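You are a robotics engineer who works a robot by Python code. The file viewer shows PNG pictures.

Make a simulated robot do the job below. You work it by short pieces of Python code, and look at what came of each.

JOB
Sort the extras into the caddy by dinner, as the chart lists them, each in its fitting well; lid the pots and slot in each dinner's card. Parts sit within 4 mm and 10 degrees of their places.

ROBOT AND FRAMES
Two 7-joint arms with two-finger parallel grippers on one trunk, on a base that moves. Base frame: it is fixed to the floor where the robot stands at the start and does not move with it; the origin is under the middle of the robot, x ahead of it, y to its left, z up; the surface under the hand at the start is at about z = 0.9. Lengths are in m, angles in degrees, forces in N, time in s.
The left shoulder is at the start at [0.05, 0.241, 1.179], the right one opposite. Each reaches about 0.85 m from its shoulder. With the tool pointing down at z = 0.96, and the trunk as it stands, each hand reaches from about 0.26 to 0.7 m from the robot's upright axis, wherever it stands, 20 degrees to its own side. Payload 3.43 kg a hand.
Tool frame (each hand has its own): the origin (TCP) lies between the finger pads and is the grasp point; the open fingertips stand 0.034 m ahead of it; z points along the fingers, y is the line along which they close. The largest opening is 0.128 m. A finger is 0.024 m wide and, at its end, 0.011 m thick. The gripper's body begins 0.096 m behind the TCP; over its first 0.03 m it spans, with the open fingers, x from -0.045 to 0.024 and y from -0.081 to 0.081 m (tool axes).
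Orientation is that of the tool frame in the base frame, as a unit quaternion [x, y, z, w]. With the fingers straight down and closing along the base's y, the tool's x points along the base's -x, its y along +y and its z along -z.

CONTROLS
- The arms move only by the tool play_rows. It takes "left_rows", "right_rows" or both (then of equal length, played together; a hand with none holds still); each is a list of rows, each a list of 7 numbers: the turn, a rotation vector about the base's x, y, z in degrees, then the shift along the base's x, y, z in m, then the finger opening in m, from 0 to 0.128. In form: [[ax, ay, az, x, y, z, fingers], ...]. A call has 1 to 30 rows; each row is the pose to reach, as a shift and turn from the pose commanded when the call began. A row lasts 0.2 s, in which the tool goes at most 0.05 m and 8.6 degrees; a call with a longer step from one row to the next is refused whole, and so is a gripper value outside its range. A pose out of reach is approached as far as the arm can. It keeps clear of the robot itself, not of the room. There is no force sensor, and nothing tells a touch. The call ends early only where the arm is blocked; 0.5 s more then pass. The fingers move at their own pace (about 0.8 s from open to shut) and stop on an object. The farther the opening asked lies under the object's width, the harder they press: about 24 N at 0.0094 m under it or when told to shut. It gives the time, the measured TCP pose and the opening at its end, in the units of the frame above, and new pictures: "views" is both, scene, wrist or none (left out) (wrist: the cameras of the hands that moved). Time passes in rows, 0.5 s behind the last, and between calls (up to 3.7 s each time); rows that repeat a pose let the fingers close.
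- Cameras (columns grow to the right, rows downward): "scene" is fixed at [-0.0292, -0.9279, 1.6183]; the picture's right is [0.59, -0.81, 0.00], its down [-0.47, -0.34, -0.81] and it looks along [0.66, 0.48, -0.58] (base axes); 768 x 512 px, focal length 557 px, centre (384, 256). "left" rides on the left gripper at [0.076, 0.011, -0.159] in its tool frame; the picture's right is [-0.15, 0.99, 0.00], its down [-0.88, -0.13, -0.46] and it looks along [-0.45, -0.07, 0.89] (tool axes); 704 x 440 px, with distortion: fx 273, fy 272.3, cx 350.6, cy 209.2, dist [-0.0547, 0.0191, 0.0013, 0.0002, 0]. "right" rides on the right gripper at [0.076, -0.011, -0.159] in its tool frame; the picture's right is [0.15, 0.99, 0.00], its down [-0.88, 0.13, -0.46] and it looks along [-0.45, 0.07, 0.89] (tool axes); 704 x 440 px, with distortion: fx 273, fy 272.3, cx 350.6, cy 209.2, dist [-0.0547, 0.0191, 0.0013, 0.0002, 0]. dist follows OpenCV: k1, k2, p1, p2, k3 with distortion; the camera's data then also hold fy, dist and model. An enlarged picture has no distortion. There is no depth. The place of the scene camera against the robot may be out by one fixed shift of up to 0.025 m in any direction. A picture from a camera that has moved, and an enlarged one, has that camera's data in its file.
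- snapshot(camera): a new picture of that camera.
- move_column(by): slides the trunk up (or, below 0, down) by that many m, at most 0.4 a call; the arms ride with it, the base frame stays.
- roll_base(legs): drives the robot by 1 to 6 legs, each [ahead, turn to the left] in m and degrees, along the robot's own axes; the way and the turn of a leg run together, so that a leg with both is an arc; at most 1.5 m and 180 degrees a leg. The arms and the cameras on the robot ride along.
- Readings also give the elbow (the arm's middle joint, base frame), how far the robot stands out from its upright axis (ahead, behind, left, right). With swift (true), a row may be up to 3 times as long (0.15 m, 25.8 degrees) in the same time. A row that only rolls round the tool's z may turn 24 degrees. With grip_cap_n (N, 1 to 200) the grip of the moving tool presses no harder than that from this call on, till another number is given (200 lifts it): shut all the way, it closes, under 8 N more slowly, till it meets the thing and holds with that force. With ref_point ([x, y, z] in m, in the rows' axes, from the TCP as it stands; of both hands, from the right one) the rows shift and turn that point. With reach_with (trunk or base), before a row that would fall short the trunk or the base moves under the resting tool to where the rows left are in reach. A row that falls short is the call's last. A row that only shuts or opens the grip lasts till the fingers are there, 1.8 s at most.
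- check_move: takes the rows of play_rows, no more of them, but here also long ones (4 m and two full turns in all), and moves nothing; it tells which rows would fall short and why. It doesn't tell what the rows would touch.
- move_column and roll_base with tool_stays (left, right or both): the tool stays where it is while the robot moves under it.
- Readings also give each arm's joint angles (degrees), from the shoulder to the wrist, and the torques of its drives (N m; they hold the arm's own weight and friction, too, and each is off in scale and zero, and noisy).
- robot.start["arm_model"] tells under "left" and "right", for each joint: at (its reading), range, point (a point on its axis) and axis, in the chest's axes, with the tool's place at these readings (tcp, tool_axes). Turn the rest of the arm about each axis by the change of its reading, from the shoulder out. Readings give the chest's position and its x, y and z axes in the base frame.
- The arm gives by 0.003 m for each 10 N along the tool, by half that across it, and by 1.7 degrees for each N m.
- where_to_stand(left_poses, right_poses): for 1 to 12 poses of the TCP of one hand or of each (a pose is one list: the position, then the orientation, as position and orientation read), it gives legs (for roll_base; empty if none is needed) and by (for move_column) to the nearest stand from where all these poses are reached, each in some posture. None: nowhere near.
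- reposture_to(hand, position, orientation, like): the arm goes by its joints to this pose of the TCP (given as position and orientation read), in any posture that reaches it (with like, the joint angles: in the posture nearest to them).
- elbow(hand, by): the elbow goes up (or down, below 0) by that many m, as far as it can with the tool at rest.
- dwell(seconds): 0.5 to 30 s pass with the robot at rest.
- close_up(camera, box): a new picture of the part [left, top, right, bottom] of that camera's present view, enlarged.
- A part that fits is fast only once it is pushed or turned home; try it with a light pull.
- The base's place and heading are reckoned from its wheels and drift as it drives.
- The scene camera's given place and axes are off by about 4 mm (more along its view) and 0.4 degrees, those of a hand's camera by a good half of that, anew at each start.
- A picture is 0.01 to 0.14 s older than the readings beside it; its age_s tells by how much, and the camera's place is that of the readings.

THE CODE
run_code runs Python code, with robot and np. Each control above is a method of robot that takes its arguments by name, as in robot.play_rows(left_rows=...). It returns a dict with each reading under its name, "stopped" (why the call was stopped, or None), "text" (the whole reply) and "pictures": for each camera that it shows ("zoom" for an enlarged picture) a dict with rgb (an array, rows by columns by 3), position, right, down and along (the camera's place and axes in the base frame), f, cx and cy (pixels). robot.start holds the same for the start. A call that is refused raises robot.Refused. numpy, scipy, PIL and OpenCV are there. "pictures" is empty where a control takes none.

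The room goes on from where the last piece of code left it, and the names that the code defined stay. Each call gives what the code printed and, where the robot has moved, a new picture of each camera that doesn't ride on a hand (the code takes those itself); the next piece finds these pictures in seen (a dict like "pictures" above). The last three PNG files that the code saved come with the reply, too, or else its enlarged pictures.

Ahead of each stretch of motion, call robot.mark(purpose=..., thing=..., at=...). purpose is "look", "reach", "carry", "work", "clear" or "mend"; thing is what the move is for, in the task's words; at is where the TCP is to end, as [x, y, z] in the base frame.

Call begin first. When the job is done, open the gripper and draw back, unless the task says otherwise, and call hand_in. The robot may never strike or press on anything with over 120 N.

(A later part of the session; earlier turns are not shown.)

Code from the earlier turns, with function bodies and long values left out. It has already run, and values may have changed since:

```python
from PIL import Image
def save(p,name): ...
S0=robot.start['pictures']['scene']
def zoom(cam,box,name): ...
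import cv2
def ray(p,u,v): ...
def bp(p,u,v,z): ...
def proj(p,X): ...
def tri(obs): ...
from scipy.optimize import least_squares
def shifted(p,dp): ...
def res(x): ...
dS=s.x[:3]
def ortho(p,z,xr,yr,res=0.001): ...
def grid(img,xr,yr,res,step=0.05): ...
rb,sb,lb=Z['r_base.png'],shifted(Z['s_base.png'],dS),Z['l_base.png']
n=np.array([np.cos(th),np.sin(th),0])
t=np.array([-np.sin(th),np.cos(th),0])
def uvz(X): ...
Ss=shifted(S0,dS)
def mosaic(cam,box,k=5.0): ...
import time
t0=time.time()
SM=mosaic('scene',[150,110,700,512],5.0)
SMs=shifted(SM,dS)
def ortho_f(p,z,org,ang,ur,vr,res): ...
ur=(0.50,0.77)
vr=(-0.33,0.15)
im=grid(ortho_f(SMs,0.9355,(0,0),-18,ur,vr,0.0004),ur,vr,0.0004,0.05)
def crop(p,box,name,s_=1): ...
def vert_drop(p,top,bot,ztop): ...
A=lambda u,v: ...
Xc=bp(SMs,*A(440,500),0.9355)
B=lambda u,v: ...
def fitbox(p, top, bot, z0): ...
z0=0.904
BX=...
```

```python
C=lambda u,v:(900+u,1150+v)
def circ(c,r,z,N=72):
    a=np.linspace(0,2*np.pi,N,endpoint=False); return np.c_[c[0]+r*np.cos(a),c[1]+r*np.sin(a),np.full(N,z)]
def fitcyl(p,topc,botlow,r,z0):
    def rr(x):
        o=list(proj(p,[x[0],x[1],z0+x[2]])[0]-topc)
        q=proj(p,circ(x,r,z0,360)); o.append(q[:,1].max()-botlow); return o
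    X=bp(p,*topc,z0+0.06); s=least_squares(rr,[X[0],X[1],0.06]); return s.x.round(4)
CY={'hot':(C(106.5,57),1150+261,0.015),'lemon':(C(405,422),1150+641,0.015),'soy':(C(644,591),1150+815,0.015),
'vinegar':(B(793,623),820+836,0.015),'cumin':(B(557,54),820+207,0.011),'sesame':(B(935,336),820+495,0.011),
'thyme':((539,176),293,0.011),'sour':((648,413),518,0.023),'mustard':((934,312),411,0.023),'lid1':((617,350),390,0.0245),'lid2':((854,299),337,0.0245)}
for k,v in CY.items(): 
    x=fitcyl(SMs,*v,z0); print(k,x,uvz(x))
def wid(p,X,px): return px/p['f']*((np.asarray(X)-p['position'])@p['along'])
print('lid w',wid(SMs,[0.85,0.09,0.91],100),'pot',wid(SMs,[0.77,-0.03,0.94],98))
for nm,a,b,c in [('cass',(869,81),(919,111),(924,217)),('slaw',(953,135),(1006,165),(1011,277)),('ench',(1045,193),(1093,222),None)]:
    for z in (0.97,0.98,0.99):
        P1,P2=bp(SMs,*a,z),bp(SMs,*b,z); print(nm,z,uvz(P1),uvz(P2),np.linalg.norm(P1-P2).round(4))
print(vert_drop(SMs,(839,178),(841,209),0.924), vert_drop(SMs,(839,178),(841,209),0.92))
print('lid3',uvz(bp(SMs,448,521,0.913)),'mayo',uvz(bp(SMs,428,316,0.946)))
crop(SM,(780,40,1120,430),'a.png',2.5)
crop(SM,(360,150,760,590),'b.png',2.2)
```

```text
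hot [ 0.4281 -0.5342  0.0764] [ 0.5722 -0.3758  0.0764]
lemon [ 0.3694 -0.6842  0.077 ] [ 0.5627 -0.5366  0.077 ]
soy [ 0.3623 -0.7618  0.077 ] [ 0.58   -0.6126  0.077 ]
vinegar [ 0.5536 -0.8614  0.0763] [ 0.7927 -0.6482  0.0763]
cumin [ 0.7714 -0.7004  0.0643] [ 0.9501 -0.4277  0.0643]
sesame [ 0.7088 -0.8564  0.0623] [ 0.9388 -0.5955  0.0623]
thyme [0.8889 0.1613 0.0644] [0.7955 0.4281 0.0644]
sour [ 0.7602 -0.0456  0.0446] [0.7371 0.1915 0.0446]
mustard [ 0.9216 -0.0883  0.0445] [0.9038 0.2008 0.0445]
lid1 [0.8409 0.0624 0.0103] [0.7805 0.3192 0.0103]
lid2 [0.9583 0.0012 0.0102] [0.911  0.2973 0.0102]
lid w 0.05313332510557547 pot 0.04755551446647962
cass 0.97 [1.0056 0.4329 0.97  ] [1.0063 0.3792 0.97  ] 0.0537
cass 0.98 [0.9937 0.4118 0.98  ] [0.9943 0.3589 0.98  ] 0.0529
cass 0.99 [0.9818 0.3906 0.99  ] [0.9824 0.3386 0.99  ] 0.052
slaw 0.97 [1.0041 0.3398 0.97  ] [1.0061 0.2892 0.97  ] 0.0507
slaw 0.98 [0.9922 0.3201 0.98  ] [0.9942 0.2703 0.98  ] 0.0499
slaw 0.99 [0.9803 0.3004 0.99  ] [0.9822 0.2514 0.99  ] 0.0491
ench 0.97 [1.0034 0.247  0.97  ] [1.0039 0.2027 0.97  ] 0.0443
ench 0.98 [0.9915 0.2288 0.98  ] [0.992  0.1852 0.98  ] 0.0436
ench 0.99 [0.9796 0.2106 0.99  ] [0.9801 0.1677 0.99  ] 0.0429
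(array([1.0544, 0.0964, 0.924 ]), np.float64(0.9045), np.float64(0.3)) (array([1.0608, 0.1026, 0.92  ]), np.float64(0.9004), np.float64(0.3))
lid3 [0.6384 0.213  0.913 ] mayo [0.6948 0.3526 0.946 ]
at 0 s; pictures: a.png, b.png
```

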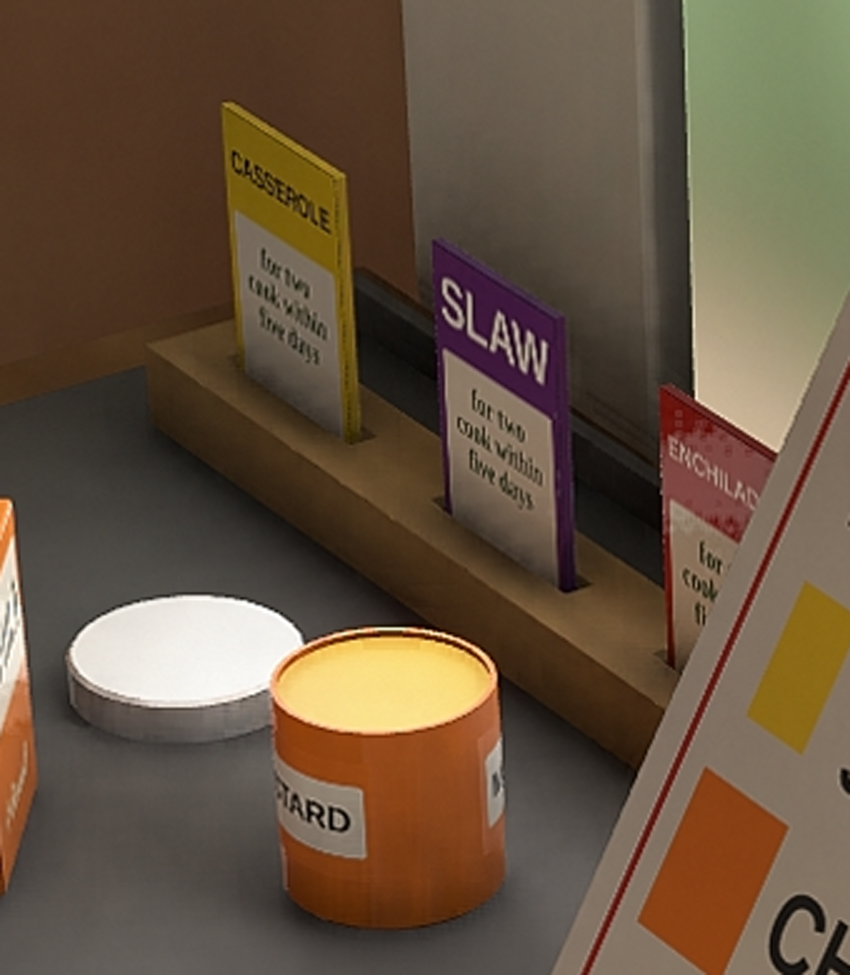

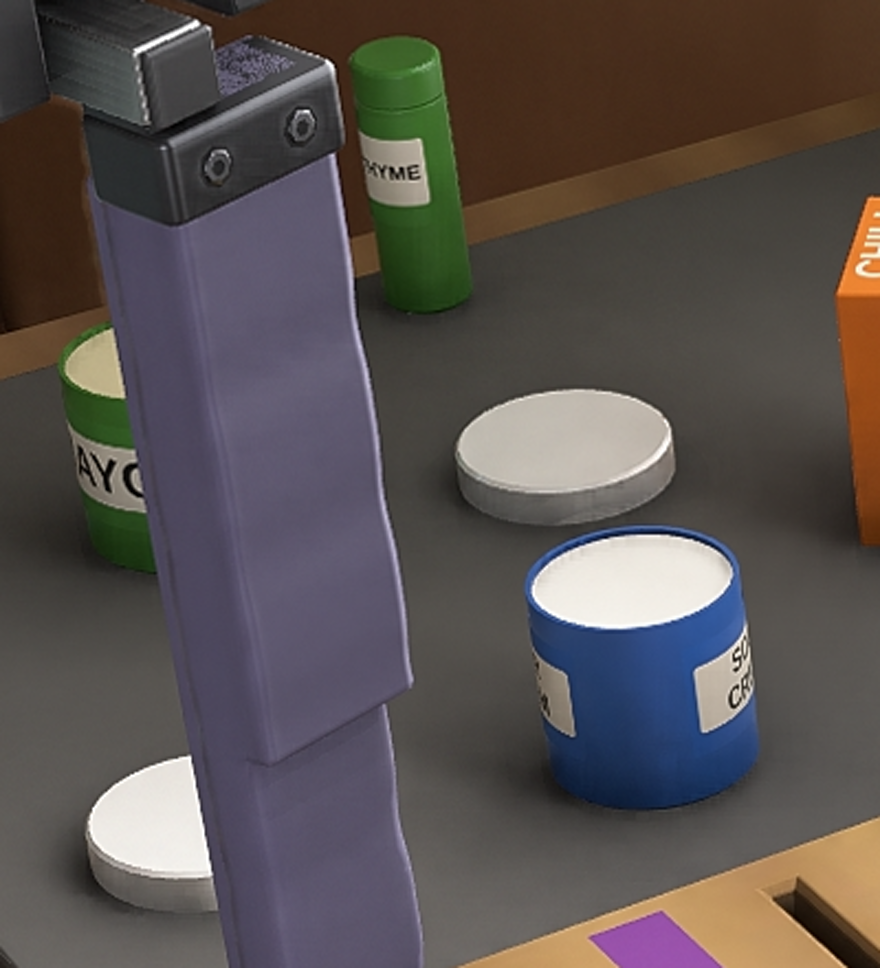

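```python
from scipy.spatial.transform import Rotation as Rot
def XY(u,v,z): return u*n+v*t+np.array([0,0,z])
def Rdown(yaw):  # yaw: base-frame heading of tool's -x ; closing axis y = heading+90
    return Rot.from_euler('z',yaw,degrees=True)*Rot.from_quat([0,1,0,0])
def pose(u,v,z,yawuv): return list(XY(u,v,z))+list(Rdown(yawuv-18).as_quat())
# chart
for nm,q in [('BL',(346,210)),('BR',(459,305))]: print(nm,uvz(bp(Ss,*q,0.906)))
for nm,q in [('TL',(395,94)),('TR',(535,162))]:
    for z in (1.05,1.1,1.15): print(nm,uvz(bp(Ss,*q,z)))
print('post base',uvz(bp(SMs,*B(715,128),0.90)),uvz(bp(SMs,*B(960,292),0.90)))
print('left post',uvz(bp(SMs,955,150,0.90)),uvz(bp(SMs,955,150,0.93)))
for q in [(27,365),(20,455),(20,310)]:
    o,d=ray(Ss,*q)
    print(q,[ (o+d*(y-o[1])/d[1]).round(3).tolist() for y in (-0.25,-0.15,0.0,0.15)])
def ws(**kw):
    r=robot.where_to_stand(**kw); print(r['text'])
for yw in (90,-90):
    ws(left_poses=[pose(0.995,v,z,yw) for v in (0.385,0.205) for z in (0.99,1.05)]+[pose(0.565,0.054,1.0,yw)])
ws(right_poses=[pose(0.95,-0.428,1.0,0),pose(0.939,-0.596,1.0,0),pose(0.565,-0.06,1.0,0),pose(0.712,-0.06,1.0,0)])
ws(right_poses=[pose(0.95,-0.428,1.0,0),pose(0.939,-0.596,1.0,0),pose(0.565,-0.01,1.0,0),pose(0.712,-0.01,1.0,0),pose(0.572,-0.376,1.0,0)])
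ws(left_poses=[pose(0.904,0.2,0.97,0),pose(0.7955,0.428,1.0,0),pose(0.565,-0.263,1.0,0),pose(0.712,-0.263,1.0,0),pose(0.911,0.297,0.94,0)])
```

```text
BL [0.86   0.0943 0.906 ]
BR [ 0.8444 -0.3271  0.906 ]
TL [1.1943 0.3468 1.05  ]
TL [1.1087 0.2333 1.1   ]
TL [1.0231 0.1198 1.15  ]
TR [ 1.1846 -0.1831  1.05  ]
TR [ 1.0999 -0.2483  1.1   ]
TR [ 1.0152 -0.3135  1.15  ]
post base [ 1.0396 -0.4439  0.9   ] [ 1.0371 -0.5554  0.9   ]
left post [1.0765 0.458  0.9   ] [1.0412 0.3998 0.93  ]
(27, 365) [[0.104, -0.25, 1.054], [0.124, -0.15, 0.974], [0.154, 0.0, 0.855], [0.184, 0.15, 0.735]]
(20, 455) [[0.046, -0.25, 0.925], [0.058, -0.15, 0.826], [0.075, 0.0, 0.678], [0.093, 0.15, 0.53]]
(20, 310) [[0.125, -0.25, 1.135], [0.148, -0.15, 1.067], [0.183, 0.0, 0.965], [0.217, 0.15, 0.863]]
legs: [[0.0, 36.9], [0.375, 0.0], [0.0, -126.9]]
by: 0.0
legs: [[0.0, 36.9], [0.375, 0.0], [0.0, -126.9]]
by: 0.0
legs: [[0.0, -78.7], [0.3824, 0.0], [0.0, 108.7]]
by: 0.0
legs: [[0.0, -78.7], [0.3824, 0.0], [0.0, 108.7]]
by: -0.1
legs: [[0.0, 18.4], [0.2372, 0.0], [0.0, -108.4]]
by: 0.0
at 0 s; pictures: scene
```

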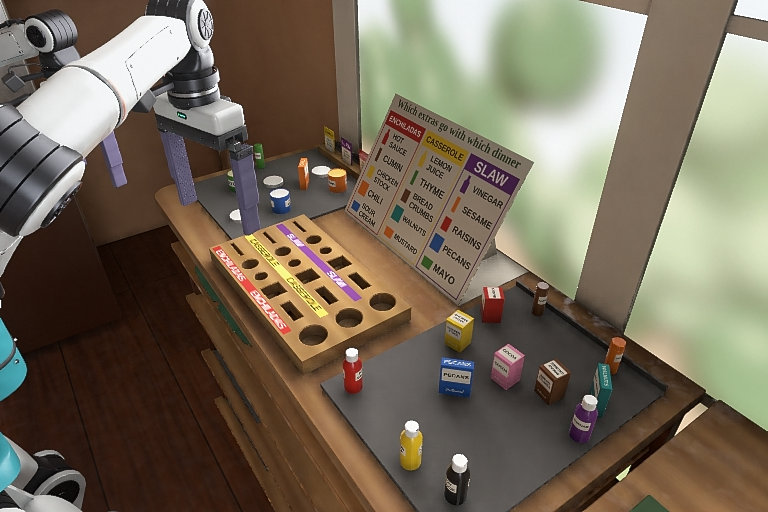

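```python
RM0=mosaic('right',[0,0,640,300],4.0); LM0=mosaic('left',[0,130,560,330],4.0)
print(RM0['rgb'].shape,RM0['f'],RM0['cx'],RM0['cy']);print(LM0['rgb'].shape,LM0['f'],LM0['cx'],LM0['cy'])
st=robot.start
def tool_pts(pos,q,P): return np.asarray(pos)+Rot.from_quat(q).apply(P)
def draw_poly(img,p,P,col=(0,255,0),closed=True,off=(0,0),s_=1):
    q=((proj(p,P)-off)*s_+(s_-1)/2)*16; cv2.polylines(img,[q.astype(np.int32)],closed,col,1,cv2.LINE_AA,4)
def finger_view(cam,box):
    p=robot.close_up(camera=cam,box=box)['pictures']['zoom']; return p
FV={}
FV['rR']=finger_view('right',[200,140,320,215]);FV['rL']=finger_view('right',[390,160,510,235])
FV['lR']=finger_view('left',[195,160,315,235]);FV['lL']=finger_view('left',[400,135,520,210])
ims=[]
for k,p in FV.items():
    h='right' if k[0]=='r' else 'left'
    im=p['rgb'].copy()
    for sg in (1,-1):
        P=np.array([[0.012,sg*0.064,0.034],[-0.012,sg*0.064,0.034],[-0.012,sg*0.064,0.0],[0.012,sg*0.064,0.0]])
        draw_poly(im,p,tool_pts(st[h+'_position'],st[h+'_orientation'],P))
        P=np.array([[0.012,sg*0.064,0.034],[0.012,sg*0.075,0.034],[0.012,sg*0.075,0.0],[0.012,sg*0.064,0.0]])
        draw_poly(im,p,tool_pts(st[h+'_position'],st[h+'_orientation'],P),(255,255,0))
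    ims.append(cv2.resize(im,(704,440))); print(k,p['rgb'].shape,p['f'],p['cx'],p['cy'])
Image.fromarray(np.vstack([np.hstack(ims[:2]),np.hstack(ims[2:])])).save('a.png')
p=shifted(robot.close_up(camera='scene',box=[100,20,330,250])['pictures']['zoom'],dS); GS=p
im=cv2.resize(p['rgb'],None,fx=2,fy=2,interpolation=cv2.INTER_CUBIC)
h='right'
for sg in (1,-1):
    for y in (0.064,0.075):
        draw_poly(im,p,tool_pts(st[h+'_position'],st[h+'_orientation'],np.array([[0.012,sg*y,0.034],[-0.012,sg*y,0.034],[-0.012,sg*y,-0.06],[0.012,sg*y,-0.06]])),s_=2)
for z in (-0.096,-0.126):
    draw_poly(im,p,tool_pts(st[h+'_position'],st[h+'_orientation'],np.array([[0.024,0.081,z],[-0.045,0.081,z],[-0.045,-0.081,z],[0.024,-0.081,z]])),(255,255,0),s_=2)
Image.fromarray(im).save('b.png')
for z in (0.1,0.15): print('tire',bp(rb,112,60,z),bp(rb,125,79,z),bp(rb,148,70,z))
```

```text
(1191, 2524, 3) 1033.45 1380.839942779556 830.3053529179812
(810, 2234, 3) 1051.2 1402.6854598257503 323.704472410455
rR (442, 704, 3) 1563.0 879.0 407.1
rL (442, 704, 3) 1563.0 -225.9 290.0
lR (442, 704, 3) 1564.2 908.3 290.0
lL (442, 704, 3) 1553.0 -281.8 435.3
tire [ 0.0578413 -0.2295227  0.1      ] [ 0.0797551 -0.202485   0.1      ] [ 0.0620799  -0.16723416  0.1       ]
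tire [ 0.06785703 -0.23382623  0.15      ] [ 0.08890625 -0.20785528  0.15      ] [ 0.0719284  -0.17399522  0.15      ]
at 0 s; pictures: a.png, b.png
```

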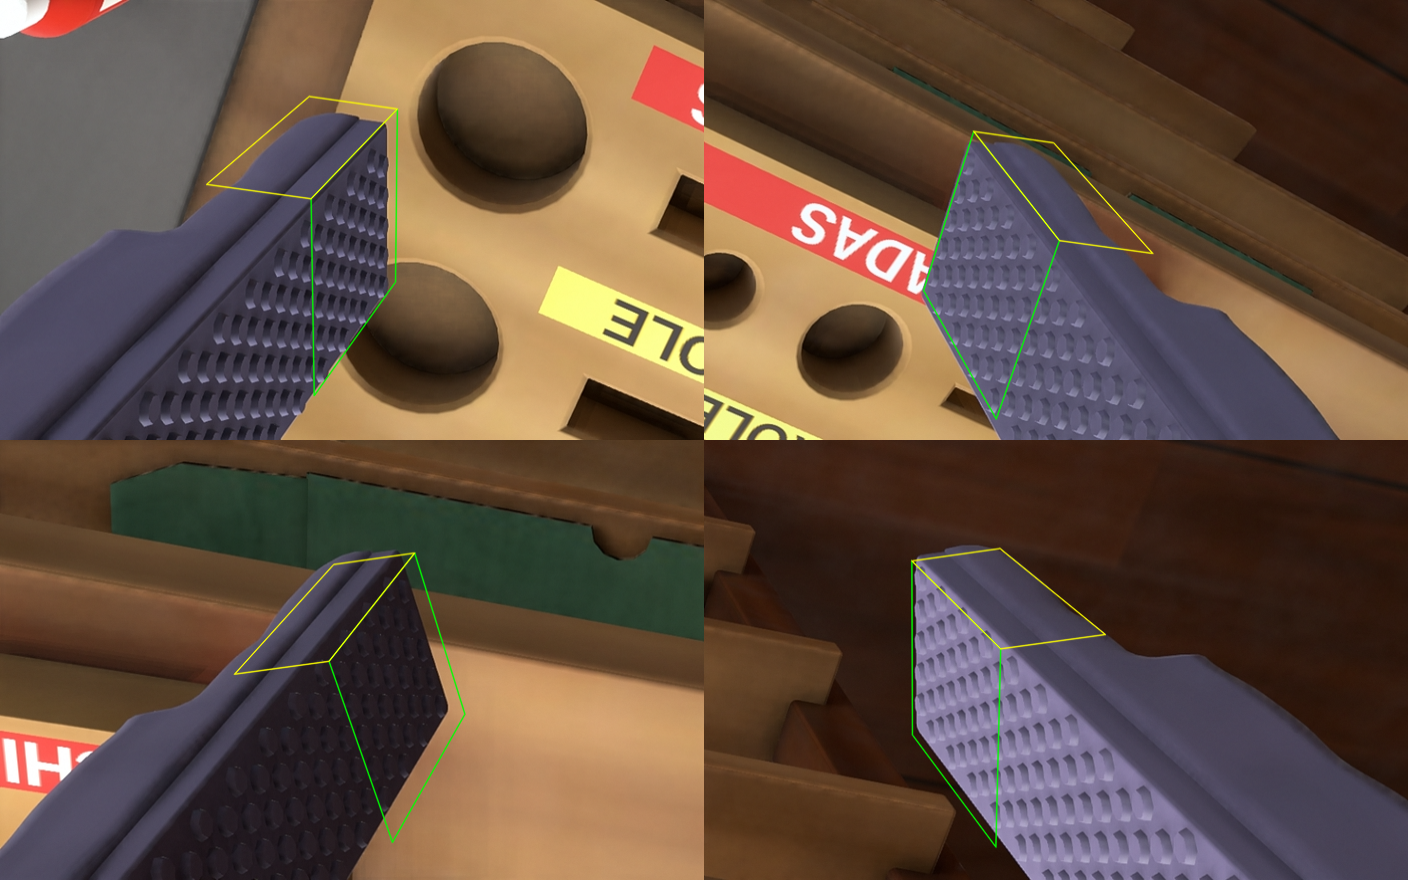

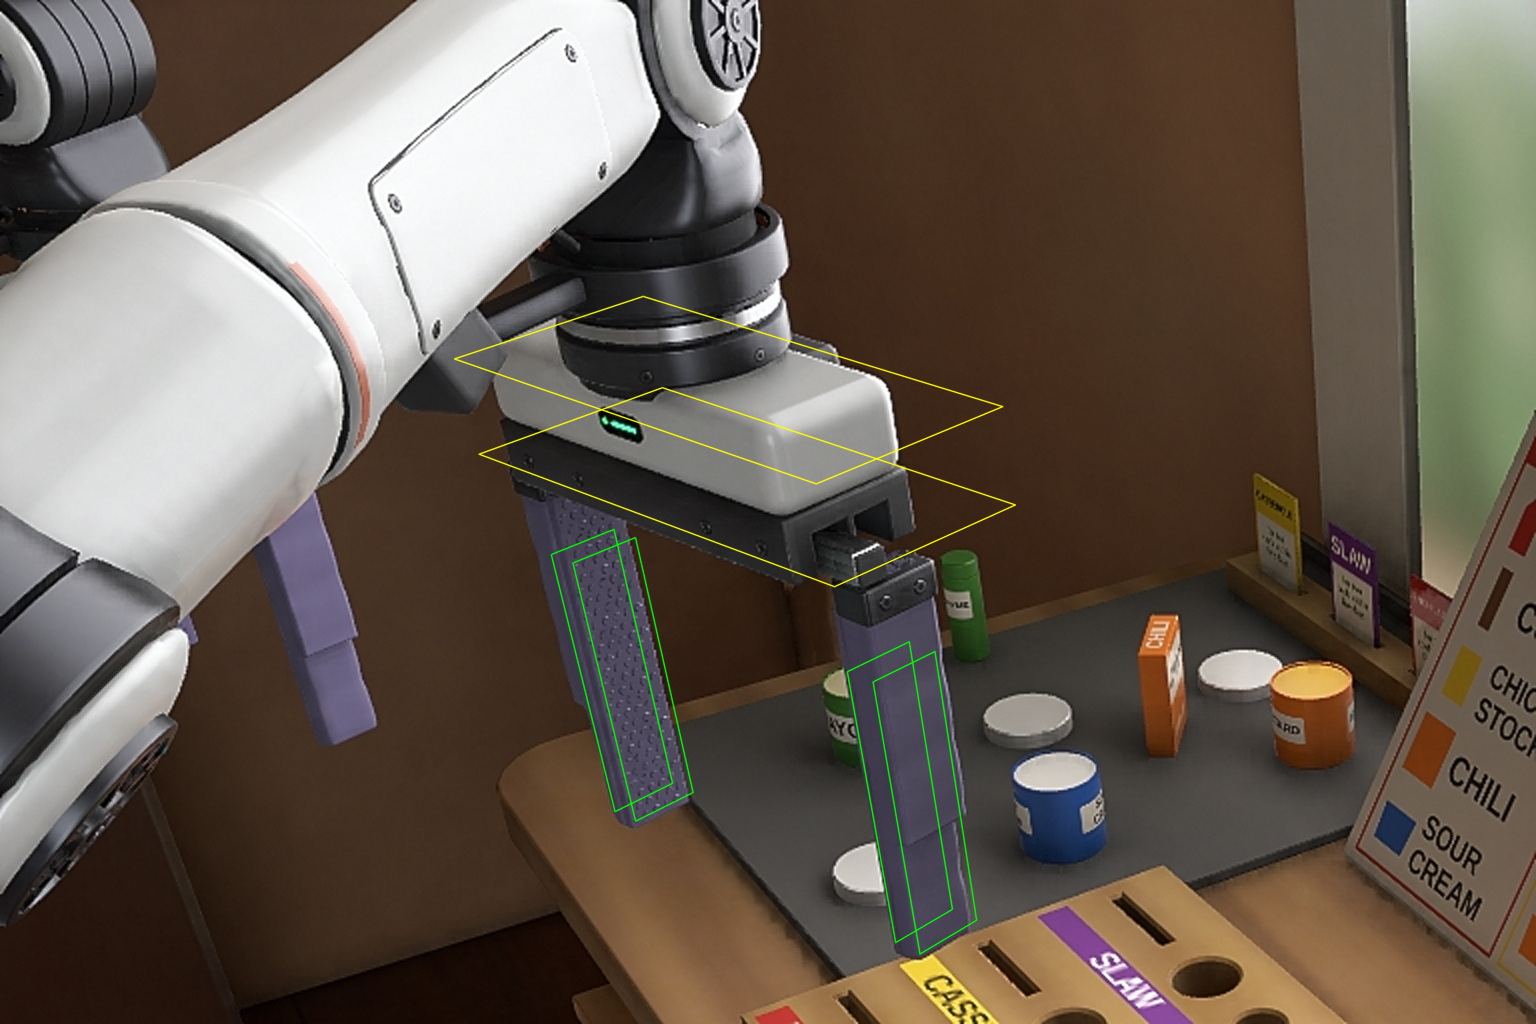

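```python
from scipy.ndimage import map_coordinates, gaussian_filter
def campose(p,d):  # d: 3 shift, 3 rotvec(rad), base axes
    q=dict(p); Rr=Rot.from_rotvec(d[3:6]); q['position']=np.asarray(p['position'])+d[:3]
    for k in ('right','down','along'): q[k]=Rr.apply(p[k])
    return q
def orthon(p):
    M=np.array([p['right'],p['down'],p['along']]); U,_,Vt=np.linalg.svd(M); M=U@Vt
    q=dict(p); q['right'],q['down'],q['along']=M; return q
def smooth(p,sig=1.0):
    key='_sm%g'%sig
    if key not in p: p[key]=cv2.GaussianBlur(p['rgb'].astype(np.float32),(0,0),sig)
    return p[key]
def edge_search(img,q,nrm,rng,minstr=4):
    ss=np.arange(-rng-1,rng+1.01,0.5)
    X=(q[:,0,None]+nrm[:,0,None]*ss).astype(np.float32); Y=(q[:,1,None]+nrm[:,1,None]*ss).astype(np.float32)
    pr=cv2.remap(img,X,Y,cv2.INTER_LINEAR)
    if pr.ndim==2: pr=pr[...,None]
    g=np.linalg.norm(pr[:,2:]-pr[:,:-2],axis=2); s2=ss[1:-1]
    i=g[:,1:-1].argmax(1)+1; ar=np.arange(len(q)); a,b,c=g[ar,i-1],g[ar,i],g[ar,i+1]
    off=s2[i]+0.5*np.clip(0.5*(a-c)/np.minimum(a-2*b+c,-1e-6),-1,1)
    H,W=img.shape[:2]
    ok=(b>minstr)&(b>=a)&(b>=c)&(X.min(1)>2)&(X.max(1)<W-3)&(Y.min(1)>2)&(Y.max(1)<H-3)
    return q+nrm*off[:,None],ok,b
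def seg(P0,P1,N): 
    s_=(np.arange(N)+1.0)/(N+1); P0=np.array(P0,float);P1=np.array(P1,float)
    return P0+s_[:,None]*(P1-P0), np.tile((P1-P0)/np.linalg.norm(P1-P0),(N,1))
def rect(c,sa,sb,dens=0.002,N=None):
    cs=[(c[0]+i*sa/2,c[1]+j*sb/2) for i,j in ((1,1),(1,-1),(-1,-1),(-1,1))]
    return [seg(cs[i],cs[(i+1)%4],N[i%2]) for i in range(4)]
def ring(c,r,N=40):
    a=np.linspace(0,2*np.pi,N,endpoint=False); return [(np.c_[c[0]+r*np.cos(a),c[1]+r*np.sin(a)],np.c_[-np.sin(a),np.cos(a)])]
CN=['pitch','ds','sw','sb0','sb1','b_card','b_bot','b_tube','b_flat','b_pot','card_a','card_b','d_bot','d_tube','sq','flat_a','flat_b','d_pot']
CM=dict(zip(CN,[0.0735,-0.033,0.0168,0.2,-0.119,0.168,0.104,0.054,-0.071,-0.149,0.009,0.056,0.0355,0.028,0.040,0.022,0.056,0.0515]))
def caddy_curves(m,wells=True):
    L=[]
    for r_ in (-1,0,1):
        a=r_*m['pitch']
        L+=rect((a+m['ds'],(m['sb0']+m['sb1'])/2),m['sw'],m['sb0']-m['sb1'],N=(60,8))
        if wells:
            L+=rect((a,m['b_card']),m['card_a'],m['card_b'],N=(12,3))+ring((a,m['b_bot']),m['d_bot']/2)+ring((a,m['b_tube']),m['d_tube']/2)
            L+=rect((a,0),m['sq'],m['sq'],N=(10,10))+rect((a,m['b_flat']),m['flat_a'],m['flat_b'],N=(12,6))+ring((a,m['b_pot']),m['d_pot']/2)
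    return np.vstack([l[0] for l in L]),np.vstack([l[1] for l in L])
def c2w(cp,P2,dz=0):
    c,s_=np.cos(cp[3]),np.sin(cp[3]); P2=np.atleast_2d(P2)
    return np.c_[cp[0]+c*P2[:,0]-s_*P2[:,1],cp[1]+s_*P2[:,0]+c*P2[:,1],np.full(len(P2),cp[2]+dz)]
CP=np.r_[XY(0.6385,-0.114,0.9355),np.radians(-18)]
SMo=orthon(SMs); SMo['_sm1']=smooth(SM)
def meas(p,cp,m,rng,wells=True,minstr=3):
    P,T=caddy_curves(m,wells); q=proj(p,c2w(cp,P)); q2=proj(p,c2w(cp,P+T*1e-3)); tt=q2-q; tt/=np.linalg.norm(tt,axis=1)[:,None]
    nr=np.c_[-tt[:,1],tt[:,0]]; e,ok,b=edge_search(smooth(p),q,nr,rng,minstr); return e,nr,ok
x=np.r_[np.zeros(3),CP[[0,1,3]],[CM[k] for k in CN]]
def unpack(x): return campose(SMo,np.r_[0,0,0,x[:3]]),np.r_[x[3],x[4],0.9355,x[5]],dict(zip(CN,x[6:]))
for rng in (6,4,2.5,2):
    p,cp,m=unpack(x); e,nr,ok=meas(p,cp,m,rng)
    def rr(x):
        p,cp,m=unpack(x); q=proj(p,c2w(cp,caddy_curves(m)[0])); return np.r_[((q-e)*nr).sum(1)[ok],x[:3]/np.radians(0.4)*0.5]
    s=least_squares(rr,x,loss='soft_l1',f_scale=0.3,x_scale=1e-3); x=s.x
    print(rng,ok.sum(),np.median(np.abs(s.fun)).round(2),np.degrees(x[:3]).round(3),x[3:5].round(4),np.degrees(x[5]).round(2))
SC1,CP1,CM=unpack(x); print({k:round(v,4) for k,v in CM.items()})
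im=SM['rgb'].copy()
for q in proj(SC1,c2w(CP1,caddy_curves(CM)[0])): cv2.circle(im,(int(round(q[0]*16)),int(round(q[1]*16))),12,(0,255,0),-1,cv2.LINE_AA,4)
Image.fromarray(im[500:1300,280:1330]).save('a.png')
```

```text
6 1019 0.56 [0.443 0.448 0.   ] [ 0.5671 -0.3009] -18.17
4 997 0.39 [ 0.59   0.549 -0.   ] [ 0.5663 -0.2988] -18.23
2.5 1010 0.19 [0.049 0.473 0.   ] [ 0.5628 -0.3093] -17.96
2 1018 0.17 [-0.171  0.439 -0.   ] [ 0.5614 -0.3134] -17.86
{'pitch': np.float64(0.0726), 'ds': np.float64(-0.0326), 'sw': np.float64(0.0167), 'sb0': np.float64(0.1963), 'sb1': np.float64(-0.1171), 'b_card': np.float64(0.1622), 'b_bot': np.float64(0.1004), 'b_tube': np.float64(0.052), 'b_flat': np.float64(-0.0704), 'b_pot': np.float64(-0.1468), 'card_a': np.float64(0.0082), 'card_b': np.float64(0.0503), 'd_bot': np.float64(0.0332), 'd_tube': np.float64(0.026), 'sq': np.float64(0.0389), 'flat_a': np.float64(0.021), 'flat_b': np.float64(0.0548), 'd_pot': np.float64(0.0507)}
at 0 s; pictures: a.png
```

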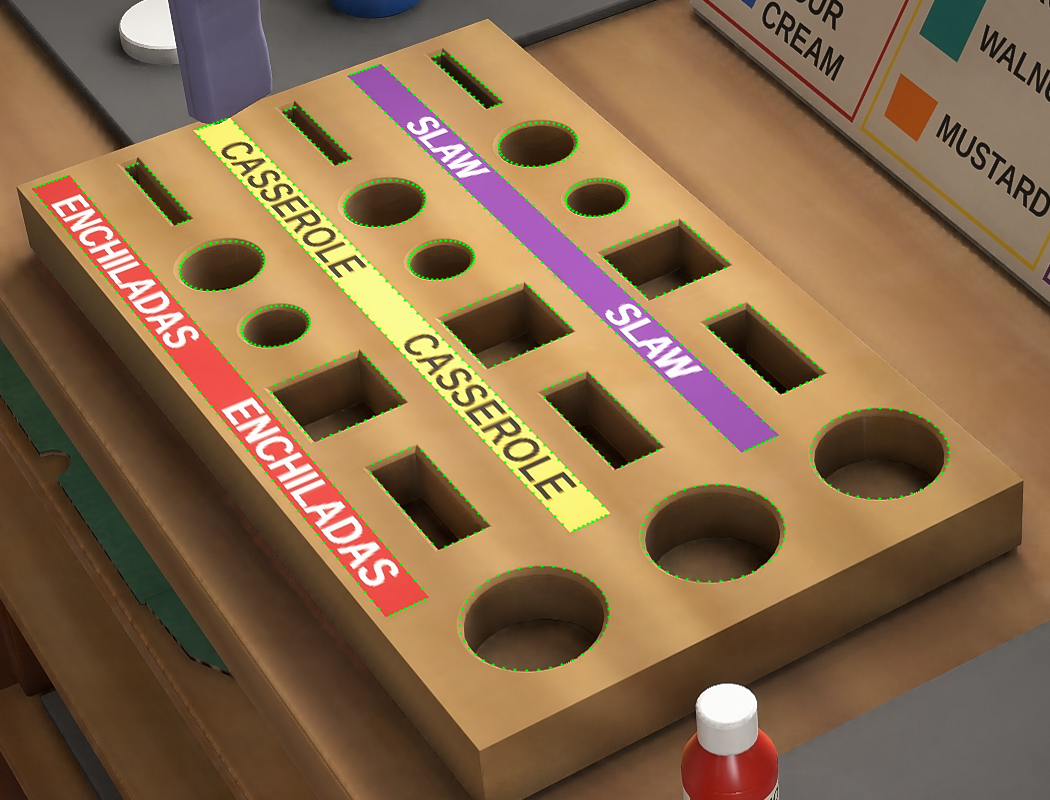

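```python
RMo=orthon(RM0); LMo=orthon(LM0)
def strip_mask(m):
    P,T=caddy_curves(m); msk=[]
    per=len(P)//3
    return np.tile(np.arange(per)<136,3)
SMK=strip_mask(CM)
def meas2(p,cp,m,rng,minstr=3,wells=True):
    P,T=caddy_curves(m); W=c2w(cp,P); W2=c2w(cp,P+T*1e-3)
    q=proj(p,W); tt=proj(p,W2)-q; tt/=np.linalg.norm(tt,axis=1)[:,None]; nr=np.c_[-tt[:,1],tt[:,0]]
    e,ok,b=edge_search(smooth(p),q,nr,rng,minstr)
    # outward normal of well rims
    per=len(P)//3; isring=np.zeros(per,bool); i=136+30; isring[i:i+80]=True; isring[-40:]=True; isring=np.tile(isring,3)
    Tw=(W2-W)[:,:2]/1e-3; out=np.where(isring[:,None],np.c_[Tw[:,1],-Tw[:,0]],np.c_[-Tw[:,1],Tw[:,0]])
    d=np.asarray(p['position'])-W; tanv=(d[:,:2]*out).sum(1)/d[:,2]
    ok&=SMK|((tanv>0.45)&wells)
    return e,nr,ok
# first: register hand mosaics by strips
def reg(p,cp,m,rngs=(10,5,3,2),sp=0.01,sr=1.0,wells=False):
    d=np.zeros(6)
    for rng in rngs:
        pp=campose(p,d); pp['_sm1']=smooth(p); e,nr,ok=meas2(pp,cp,m,rng,5,wells); W=c2w(cp,caddy_curves(m)[0])
        f=lambda d: np.r_[((proj(campose(p,d),W)-e)*nr).sum(1)[ok],d[:3]/sp,d[3:]/np.radians(sr)]
        s=least_squares(f,d,loss='cauchy',f_scale=max(0.4,rng/6),x_scale=1e-3); d=s.x
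    return d,(np.abs(s.fun[:-6])<0.7).sum(),ok.sum()
CM.update(dict(zip(CN,[0.0735,-0.033,0.0168,0.199,-0.1185,0.167,0.1035,0.054,-0.071,-0.149,0.009,0.056,0.0355,0.028,0.040,0.022,0.056,0.0515])))
ds_=[]
for p in (SMo,RMo,LMo):
    d,a,b=reg(p,CP,CM,(14,8,4,2)); ds_.append(d); print(d[:3].round(4),np.degrees(d[3:]).round(2),a,b)
PP=[SMo,RMo,LMo]
x=np.r_[np.concatenate(ds_),CP,[CM[k] for k in CN]]
def unp(x): return [campose(p,x[6*i:6*i+6]) for i,p in enumerate(PP)],x[18:22],dict(zip(CN,x[22:]))
x00=x.copy()
for rng in (4,3,2,2):
    ps,cp,m=unp(x); E=[meas2(p,cp,m,rng,5) for p in ps]
    def rr(x):
        ps,cp,m=unp(x); W=c2w(cp,caddy_curves(m)[0]); o=[]
        for p,(e,nr,ok) in zip(ps,E): o.append(((proj(p,W)-e)*nr).sum(1)[ok])
        return np.concatenate(o)
    def full(x):
        r_=rr(x); r_=np.sign(r_)*np.sqrt(np.log1p((r_/0.4)**2))
        return np.r_[r_*0.5,x[0:3]/0.01,x[3:6]/np.radians(0.4),x[6:9]/0.002,x[9:12]/np.radians(0.25),x[12:15]/0.002,x[15:18]/np.radians(0.25),(x[22:]-x00[22:])/0.003]
    s=least_squares(full,x,x_scale=1e-3); x=s.x; print(rng,np.median(np.abs(rr(x))).round(3))
(SC1,RC1,LC1),CP1,CM=unp(x)
for i in range(3): print(x[6*i:6*i+3].round(4),np.degrees(x[6*i+3:6*i+6]).round(2))
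print(CP1[:3].round(4),np.degrees(CP1[3])); print({k:float(round(v,4)) for k,v in CM.items()})
def caddy_ortho(p,cp,res=0.0004,overlay=True,ar=(-0.125,0.12),br=(-0.2,0.215)):
    im=ortho_f(p,cp[2],cp[:2],np.degrees(cp[3]),ar,br,res).copy()
    if overlay:
        for a,b in caddy_curves(CM)[0]: cv2.circle(im,(int(round((br[1]-b)/res*16)),int(round((ar[1]-a)/res*16))),10,(0,255,0),-1,cv2.LINE_AA,4)
    return im
Image.fromarray(caddy_ortho(SC1,CP1,0.0003)).save('a.png');Image.fromarray(caddy_ortho(RC1,CP1,0.0003)).save('b.png')
```

```text
[0.0023 0.0011 0.0068] [-0.1   0.43 -0.12] 404 408
[-0.0028  0.0009 -0.0022] [ 0.09 -0.21 -0.22] 353 367
[ 0.0013 -0.002  -0.0026] [-0.16 -0.01  0.14] 265 274
4 0.207
3 0.156
2 0.136
2 0.139
[ 0.0041 -0.0024  0.0089] [0.01 0.44 0.01]
[-0.0016  0.0007 -0.0001] [ 0.14 -0.25 -0.12]
[ 0.0015 -0.0007 -0.0002] [-0.13 -0.06  0.27]
[ 0.5742 -0.3044  0.9366] -17.919222192464066
{'pitch': 0.0737, 'ds': -0.033, 'sw': 0.0169, 'sb0': 0.1991, 'sb1': -0.1193, 'b_card': 0.1675, 'b_bot': 0.1036, 'b_tube': 0.054, 'b_flat': -0.0715, 'b_pot': -0.1491, 'card_a': 0.0082, 'card_b': 0.0558, 'd_bot': 0.0355, 'd_tube': 0.0277, 'sq': 0.0398, 'flat_a': 0.0216, 'flat_b': 0.0562, 'd_pot': 0.0523}
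at 0 s; pictures: a.png, b.png
```

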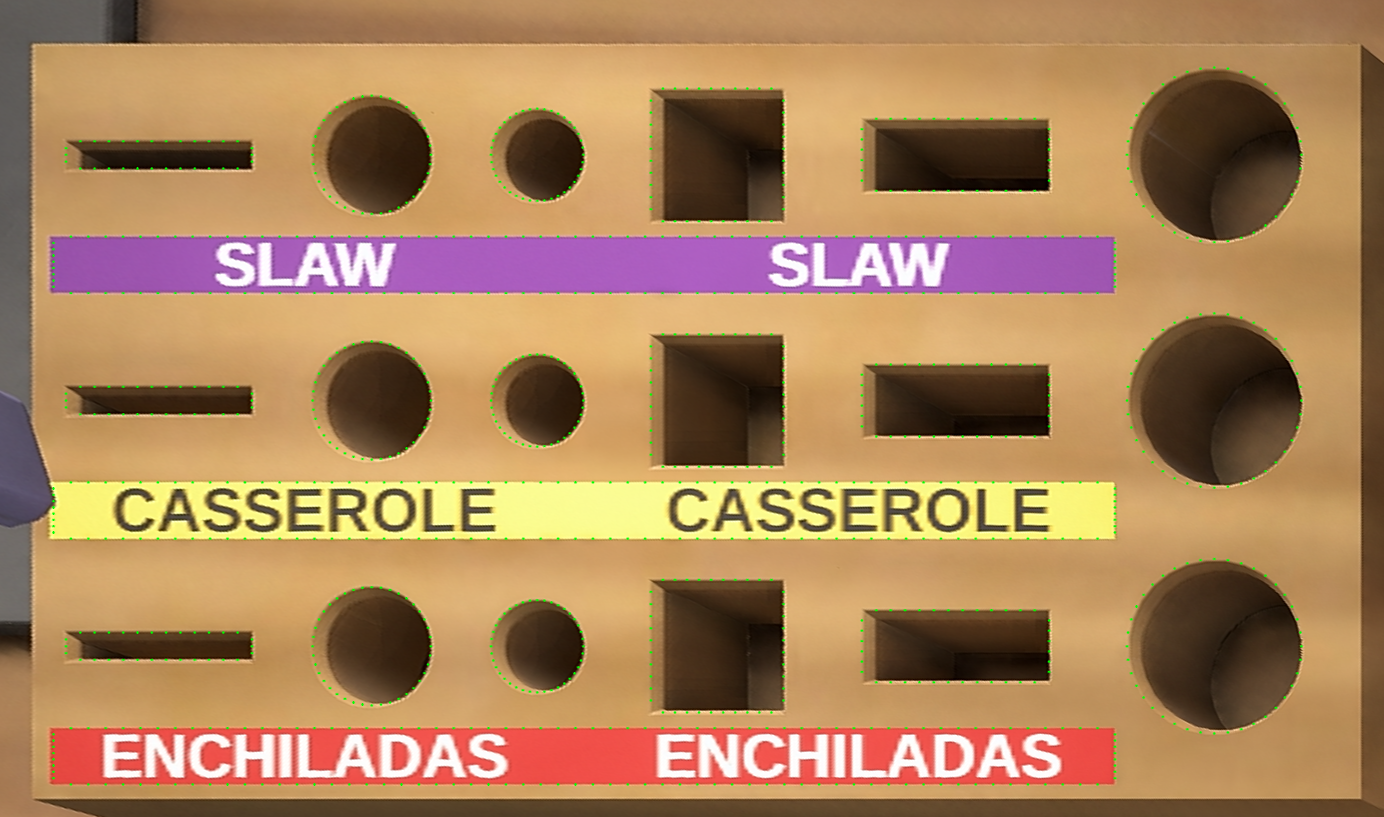

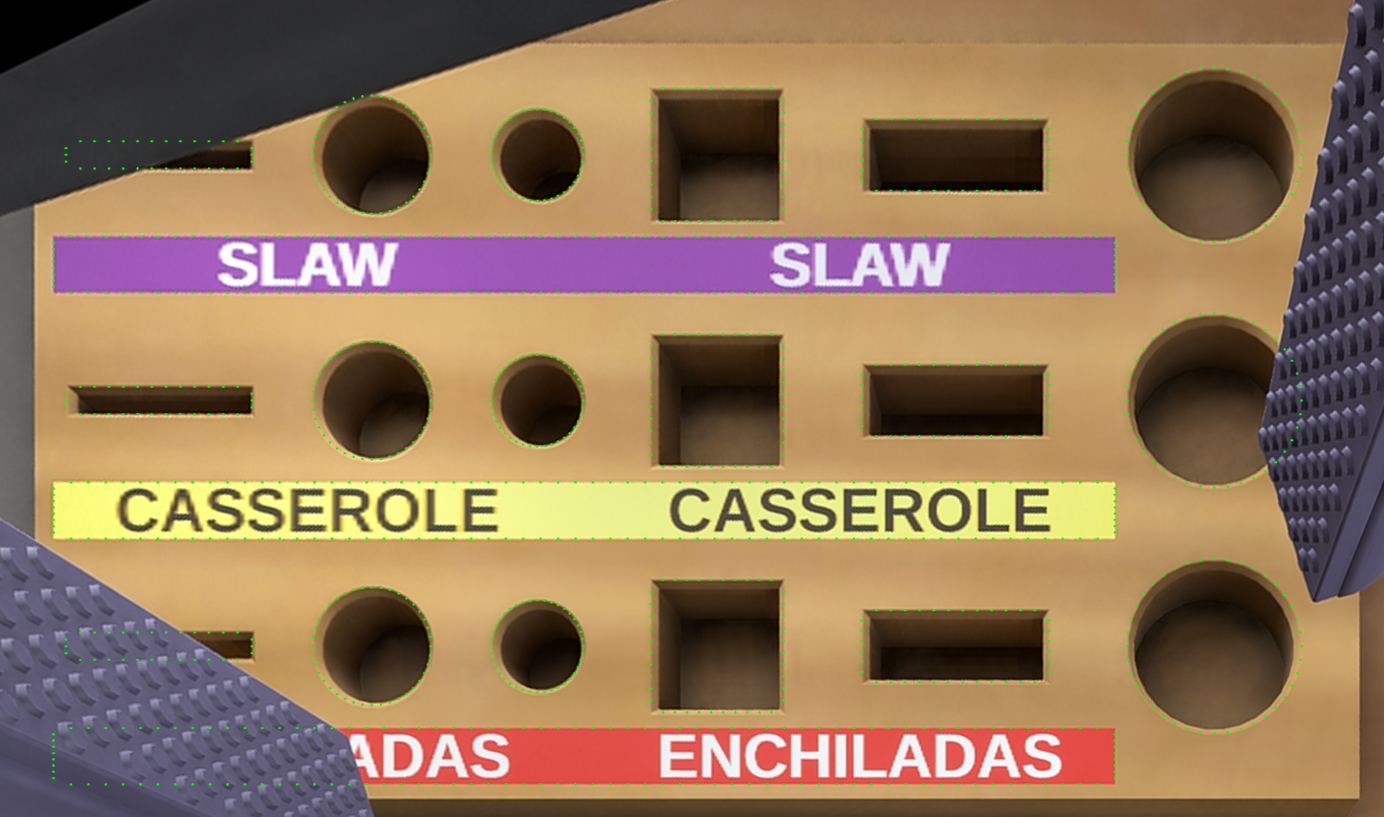

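```python
def cu(cam,box): return orthon(robot.close_up(camera=cam,box=[int(b) for b in box])['pictures']['zoom'])
def cmp(a,b):
    s_=a['f']/b['f']; M=np.array([[s_,0,a['cx']-s_*b['cx']],[0,s_,a['cy']-s_*b['cy']]])
    h,w=a['rgb'].shape[:2]
    gb=cv2.warpAffine(cv2.cvtColor(b['rgb'],cv2.COLOR_RGB2GRAY),M,(w,h),flags=cv2.INTER_CUBIC); mk=cv2.erode(cv2.warpAffine(np.full(b['rgb'].shape[:2],255,np.uint8),M,(w,h)),np.ones((41,41)))
    ga=cv2.cvtColor(a['rgb'],cv2.COLOR_RGB2GRAY)
    p0=cv2.goodFeaturesToTrack(ga,200,0.05,10,mask=(mk>250).astype(np.uint8)); p1,st_,_=cv2.calcOpticalFlowPyrLK(ga,gb,p0,None,winSize=(25,25))
    p0=p0[:,0];p1=p1[:,0]; Mx,_=cv2.estimateAffine2D(p0,p1,ransacReprojThreshold=0.7)
    print(a['f'],b['f'],'median shift',np.median(p1-p0,0).round(2),'affine',(Mx-np.eye(3)[:2]).round(4).tolist())
base=cu('right',[260,130,460,290])
for bx in ([280,140,400,215],[340,200,450,280],[230,110,470,300],[300,150,476,260],[200,50,552,270]): cmp(base,cu('right',bx))
base=cu('scene',[200,210,420,370])
for bx in ([200,210,353,312],[260,260,414,363],[210,220,338,305],[150,150,534,406]): cmp(base,cu('scene',bx))
cmp(base,S0)
```

```text
742.3 1590.2 median shift [0.28 0.16] affine [[0.0001, -0.0006, 0.3008], [-0.0001, -0.0003, 0.213]]
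742.3 1488.7 median shift [0.25 0.01] affine [[0.0005, -0.0006, 0.1813], [-0.0002, 0.0003, 0.0037]]
742.3 622.7 median shift [-0.07 -0.05] affine [[-0.0001, -0.0, -0.0512], [0.0, -0.0001, -0.0402]]
742.3 1078.9 median shift [0.11 0.06] affine [[0.0001, 0.0001, 0.0478], [-0.0001, -0.0001, 0.1136]]
742.3 527.7 median shift [-0.12  0.06] affine [[-0.0001, -0.0001, -0.0743], [-0.0, -0.0002, 0.1088]]
1782.0 2795.3 median shift [0.2 0.2] affine [[0.0001, 0.0, 0.1556], [0.0002, 0.0001, 0.121]]
1782.0 2768.2 median shift [0.22 0.21] affine [[-0.0001, -0.0, 0.2557], [0.0002, 0.0003, 0.0572]]
1782.0 3341.3 median shift [0.24 0.26] affine [[0.0001, 0.0001, 0.1908], [0.0002, -0.0, 0.2072]]
1782.0 1113.8 median shift [-0.32 -0.32] affine [[0.0, 0.0001, -0.3467], [0.0001, -0.0001, -0.3477]]
1782.0 556.9 median shift [-1.08 -1.1 ] affine [[0.0007, 0.0007, -1.5939], [0.0002, -0.0006, -1.1517]]
at 0 s; pictures: 085_zoom.png, 086_zoom.png, 087_zoom.png
```

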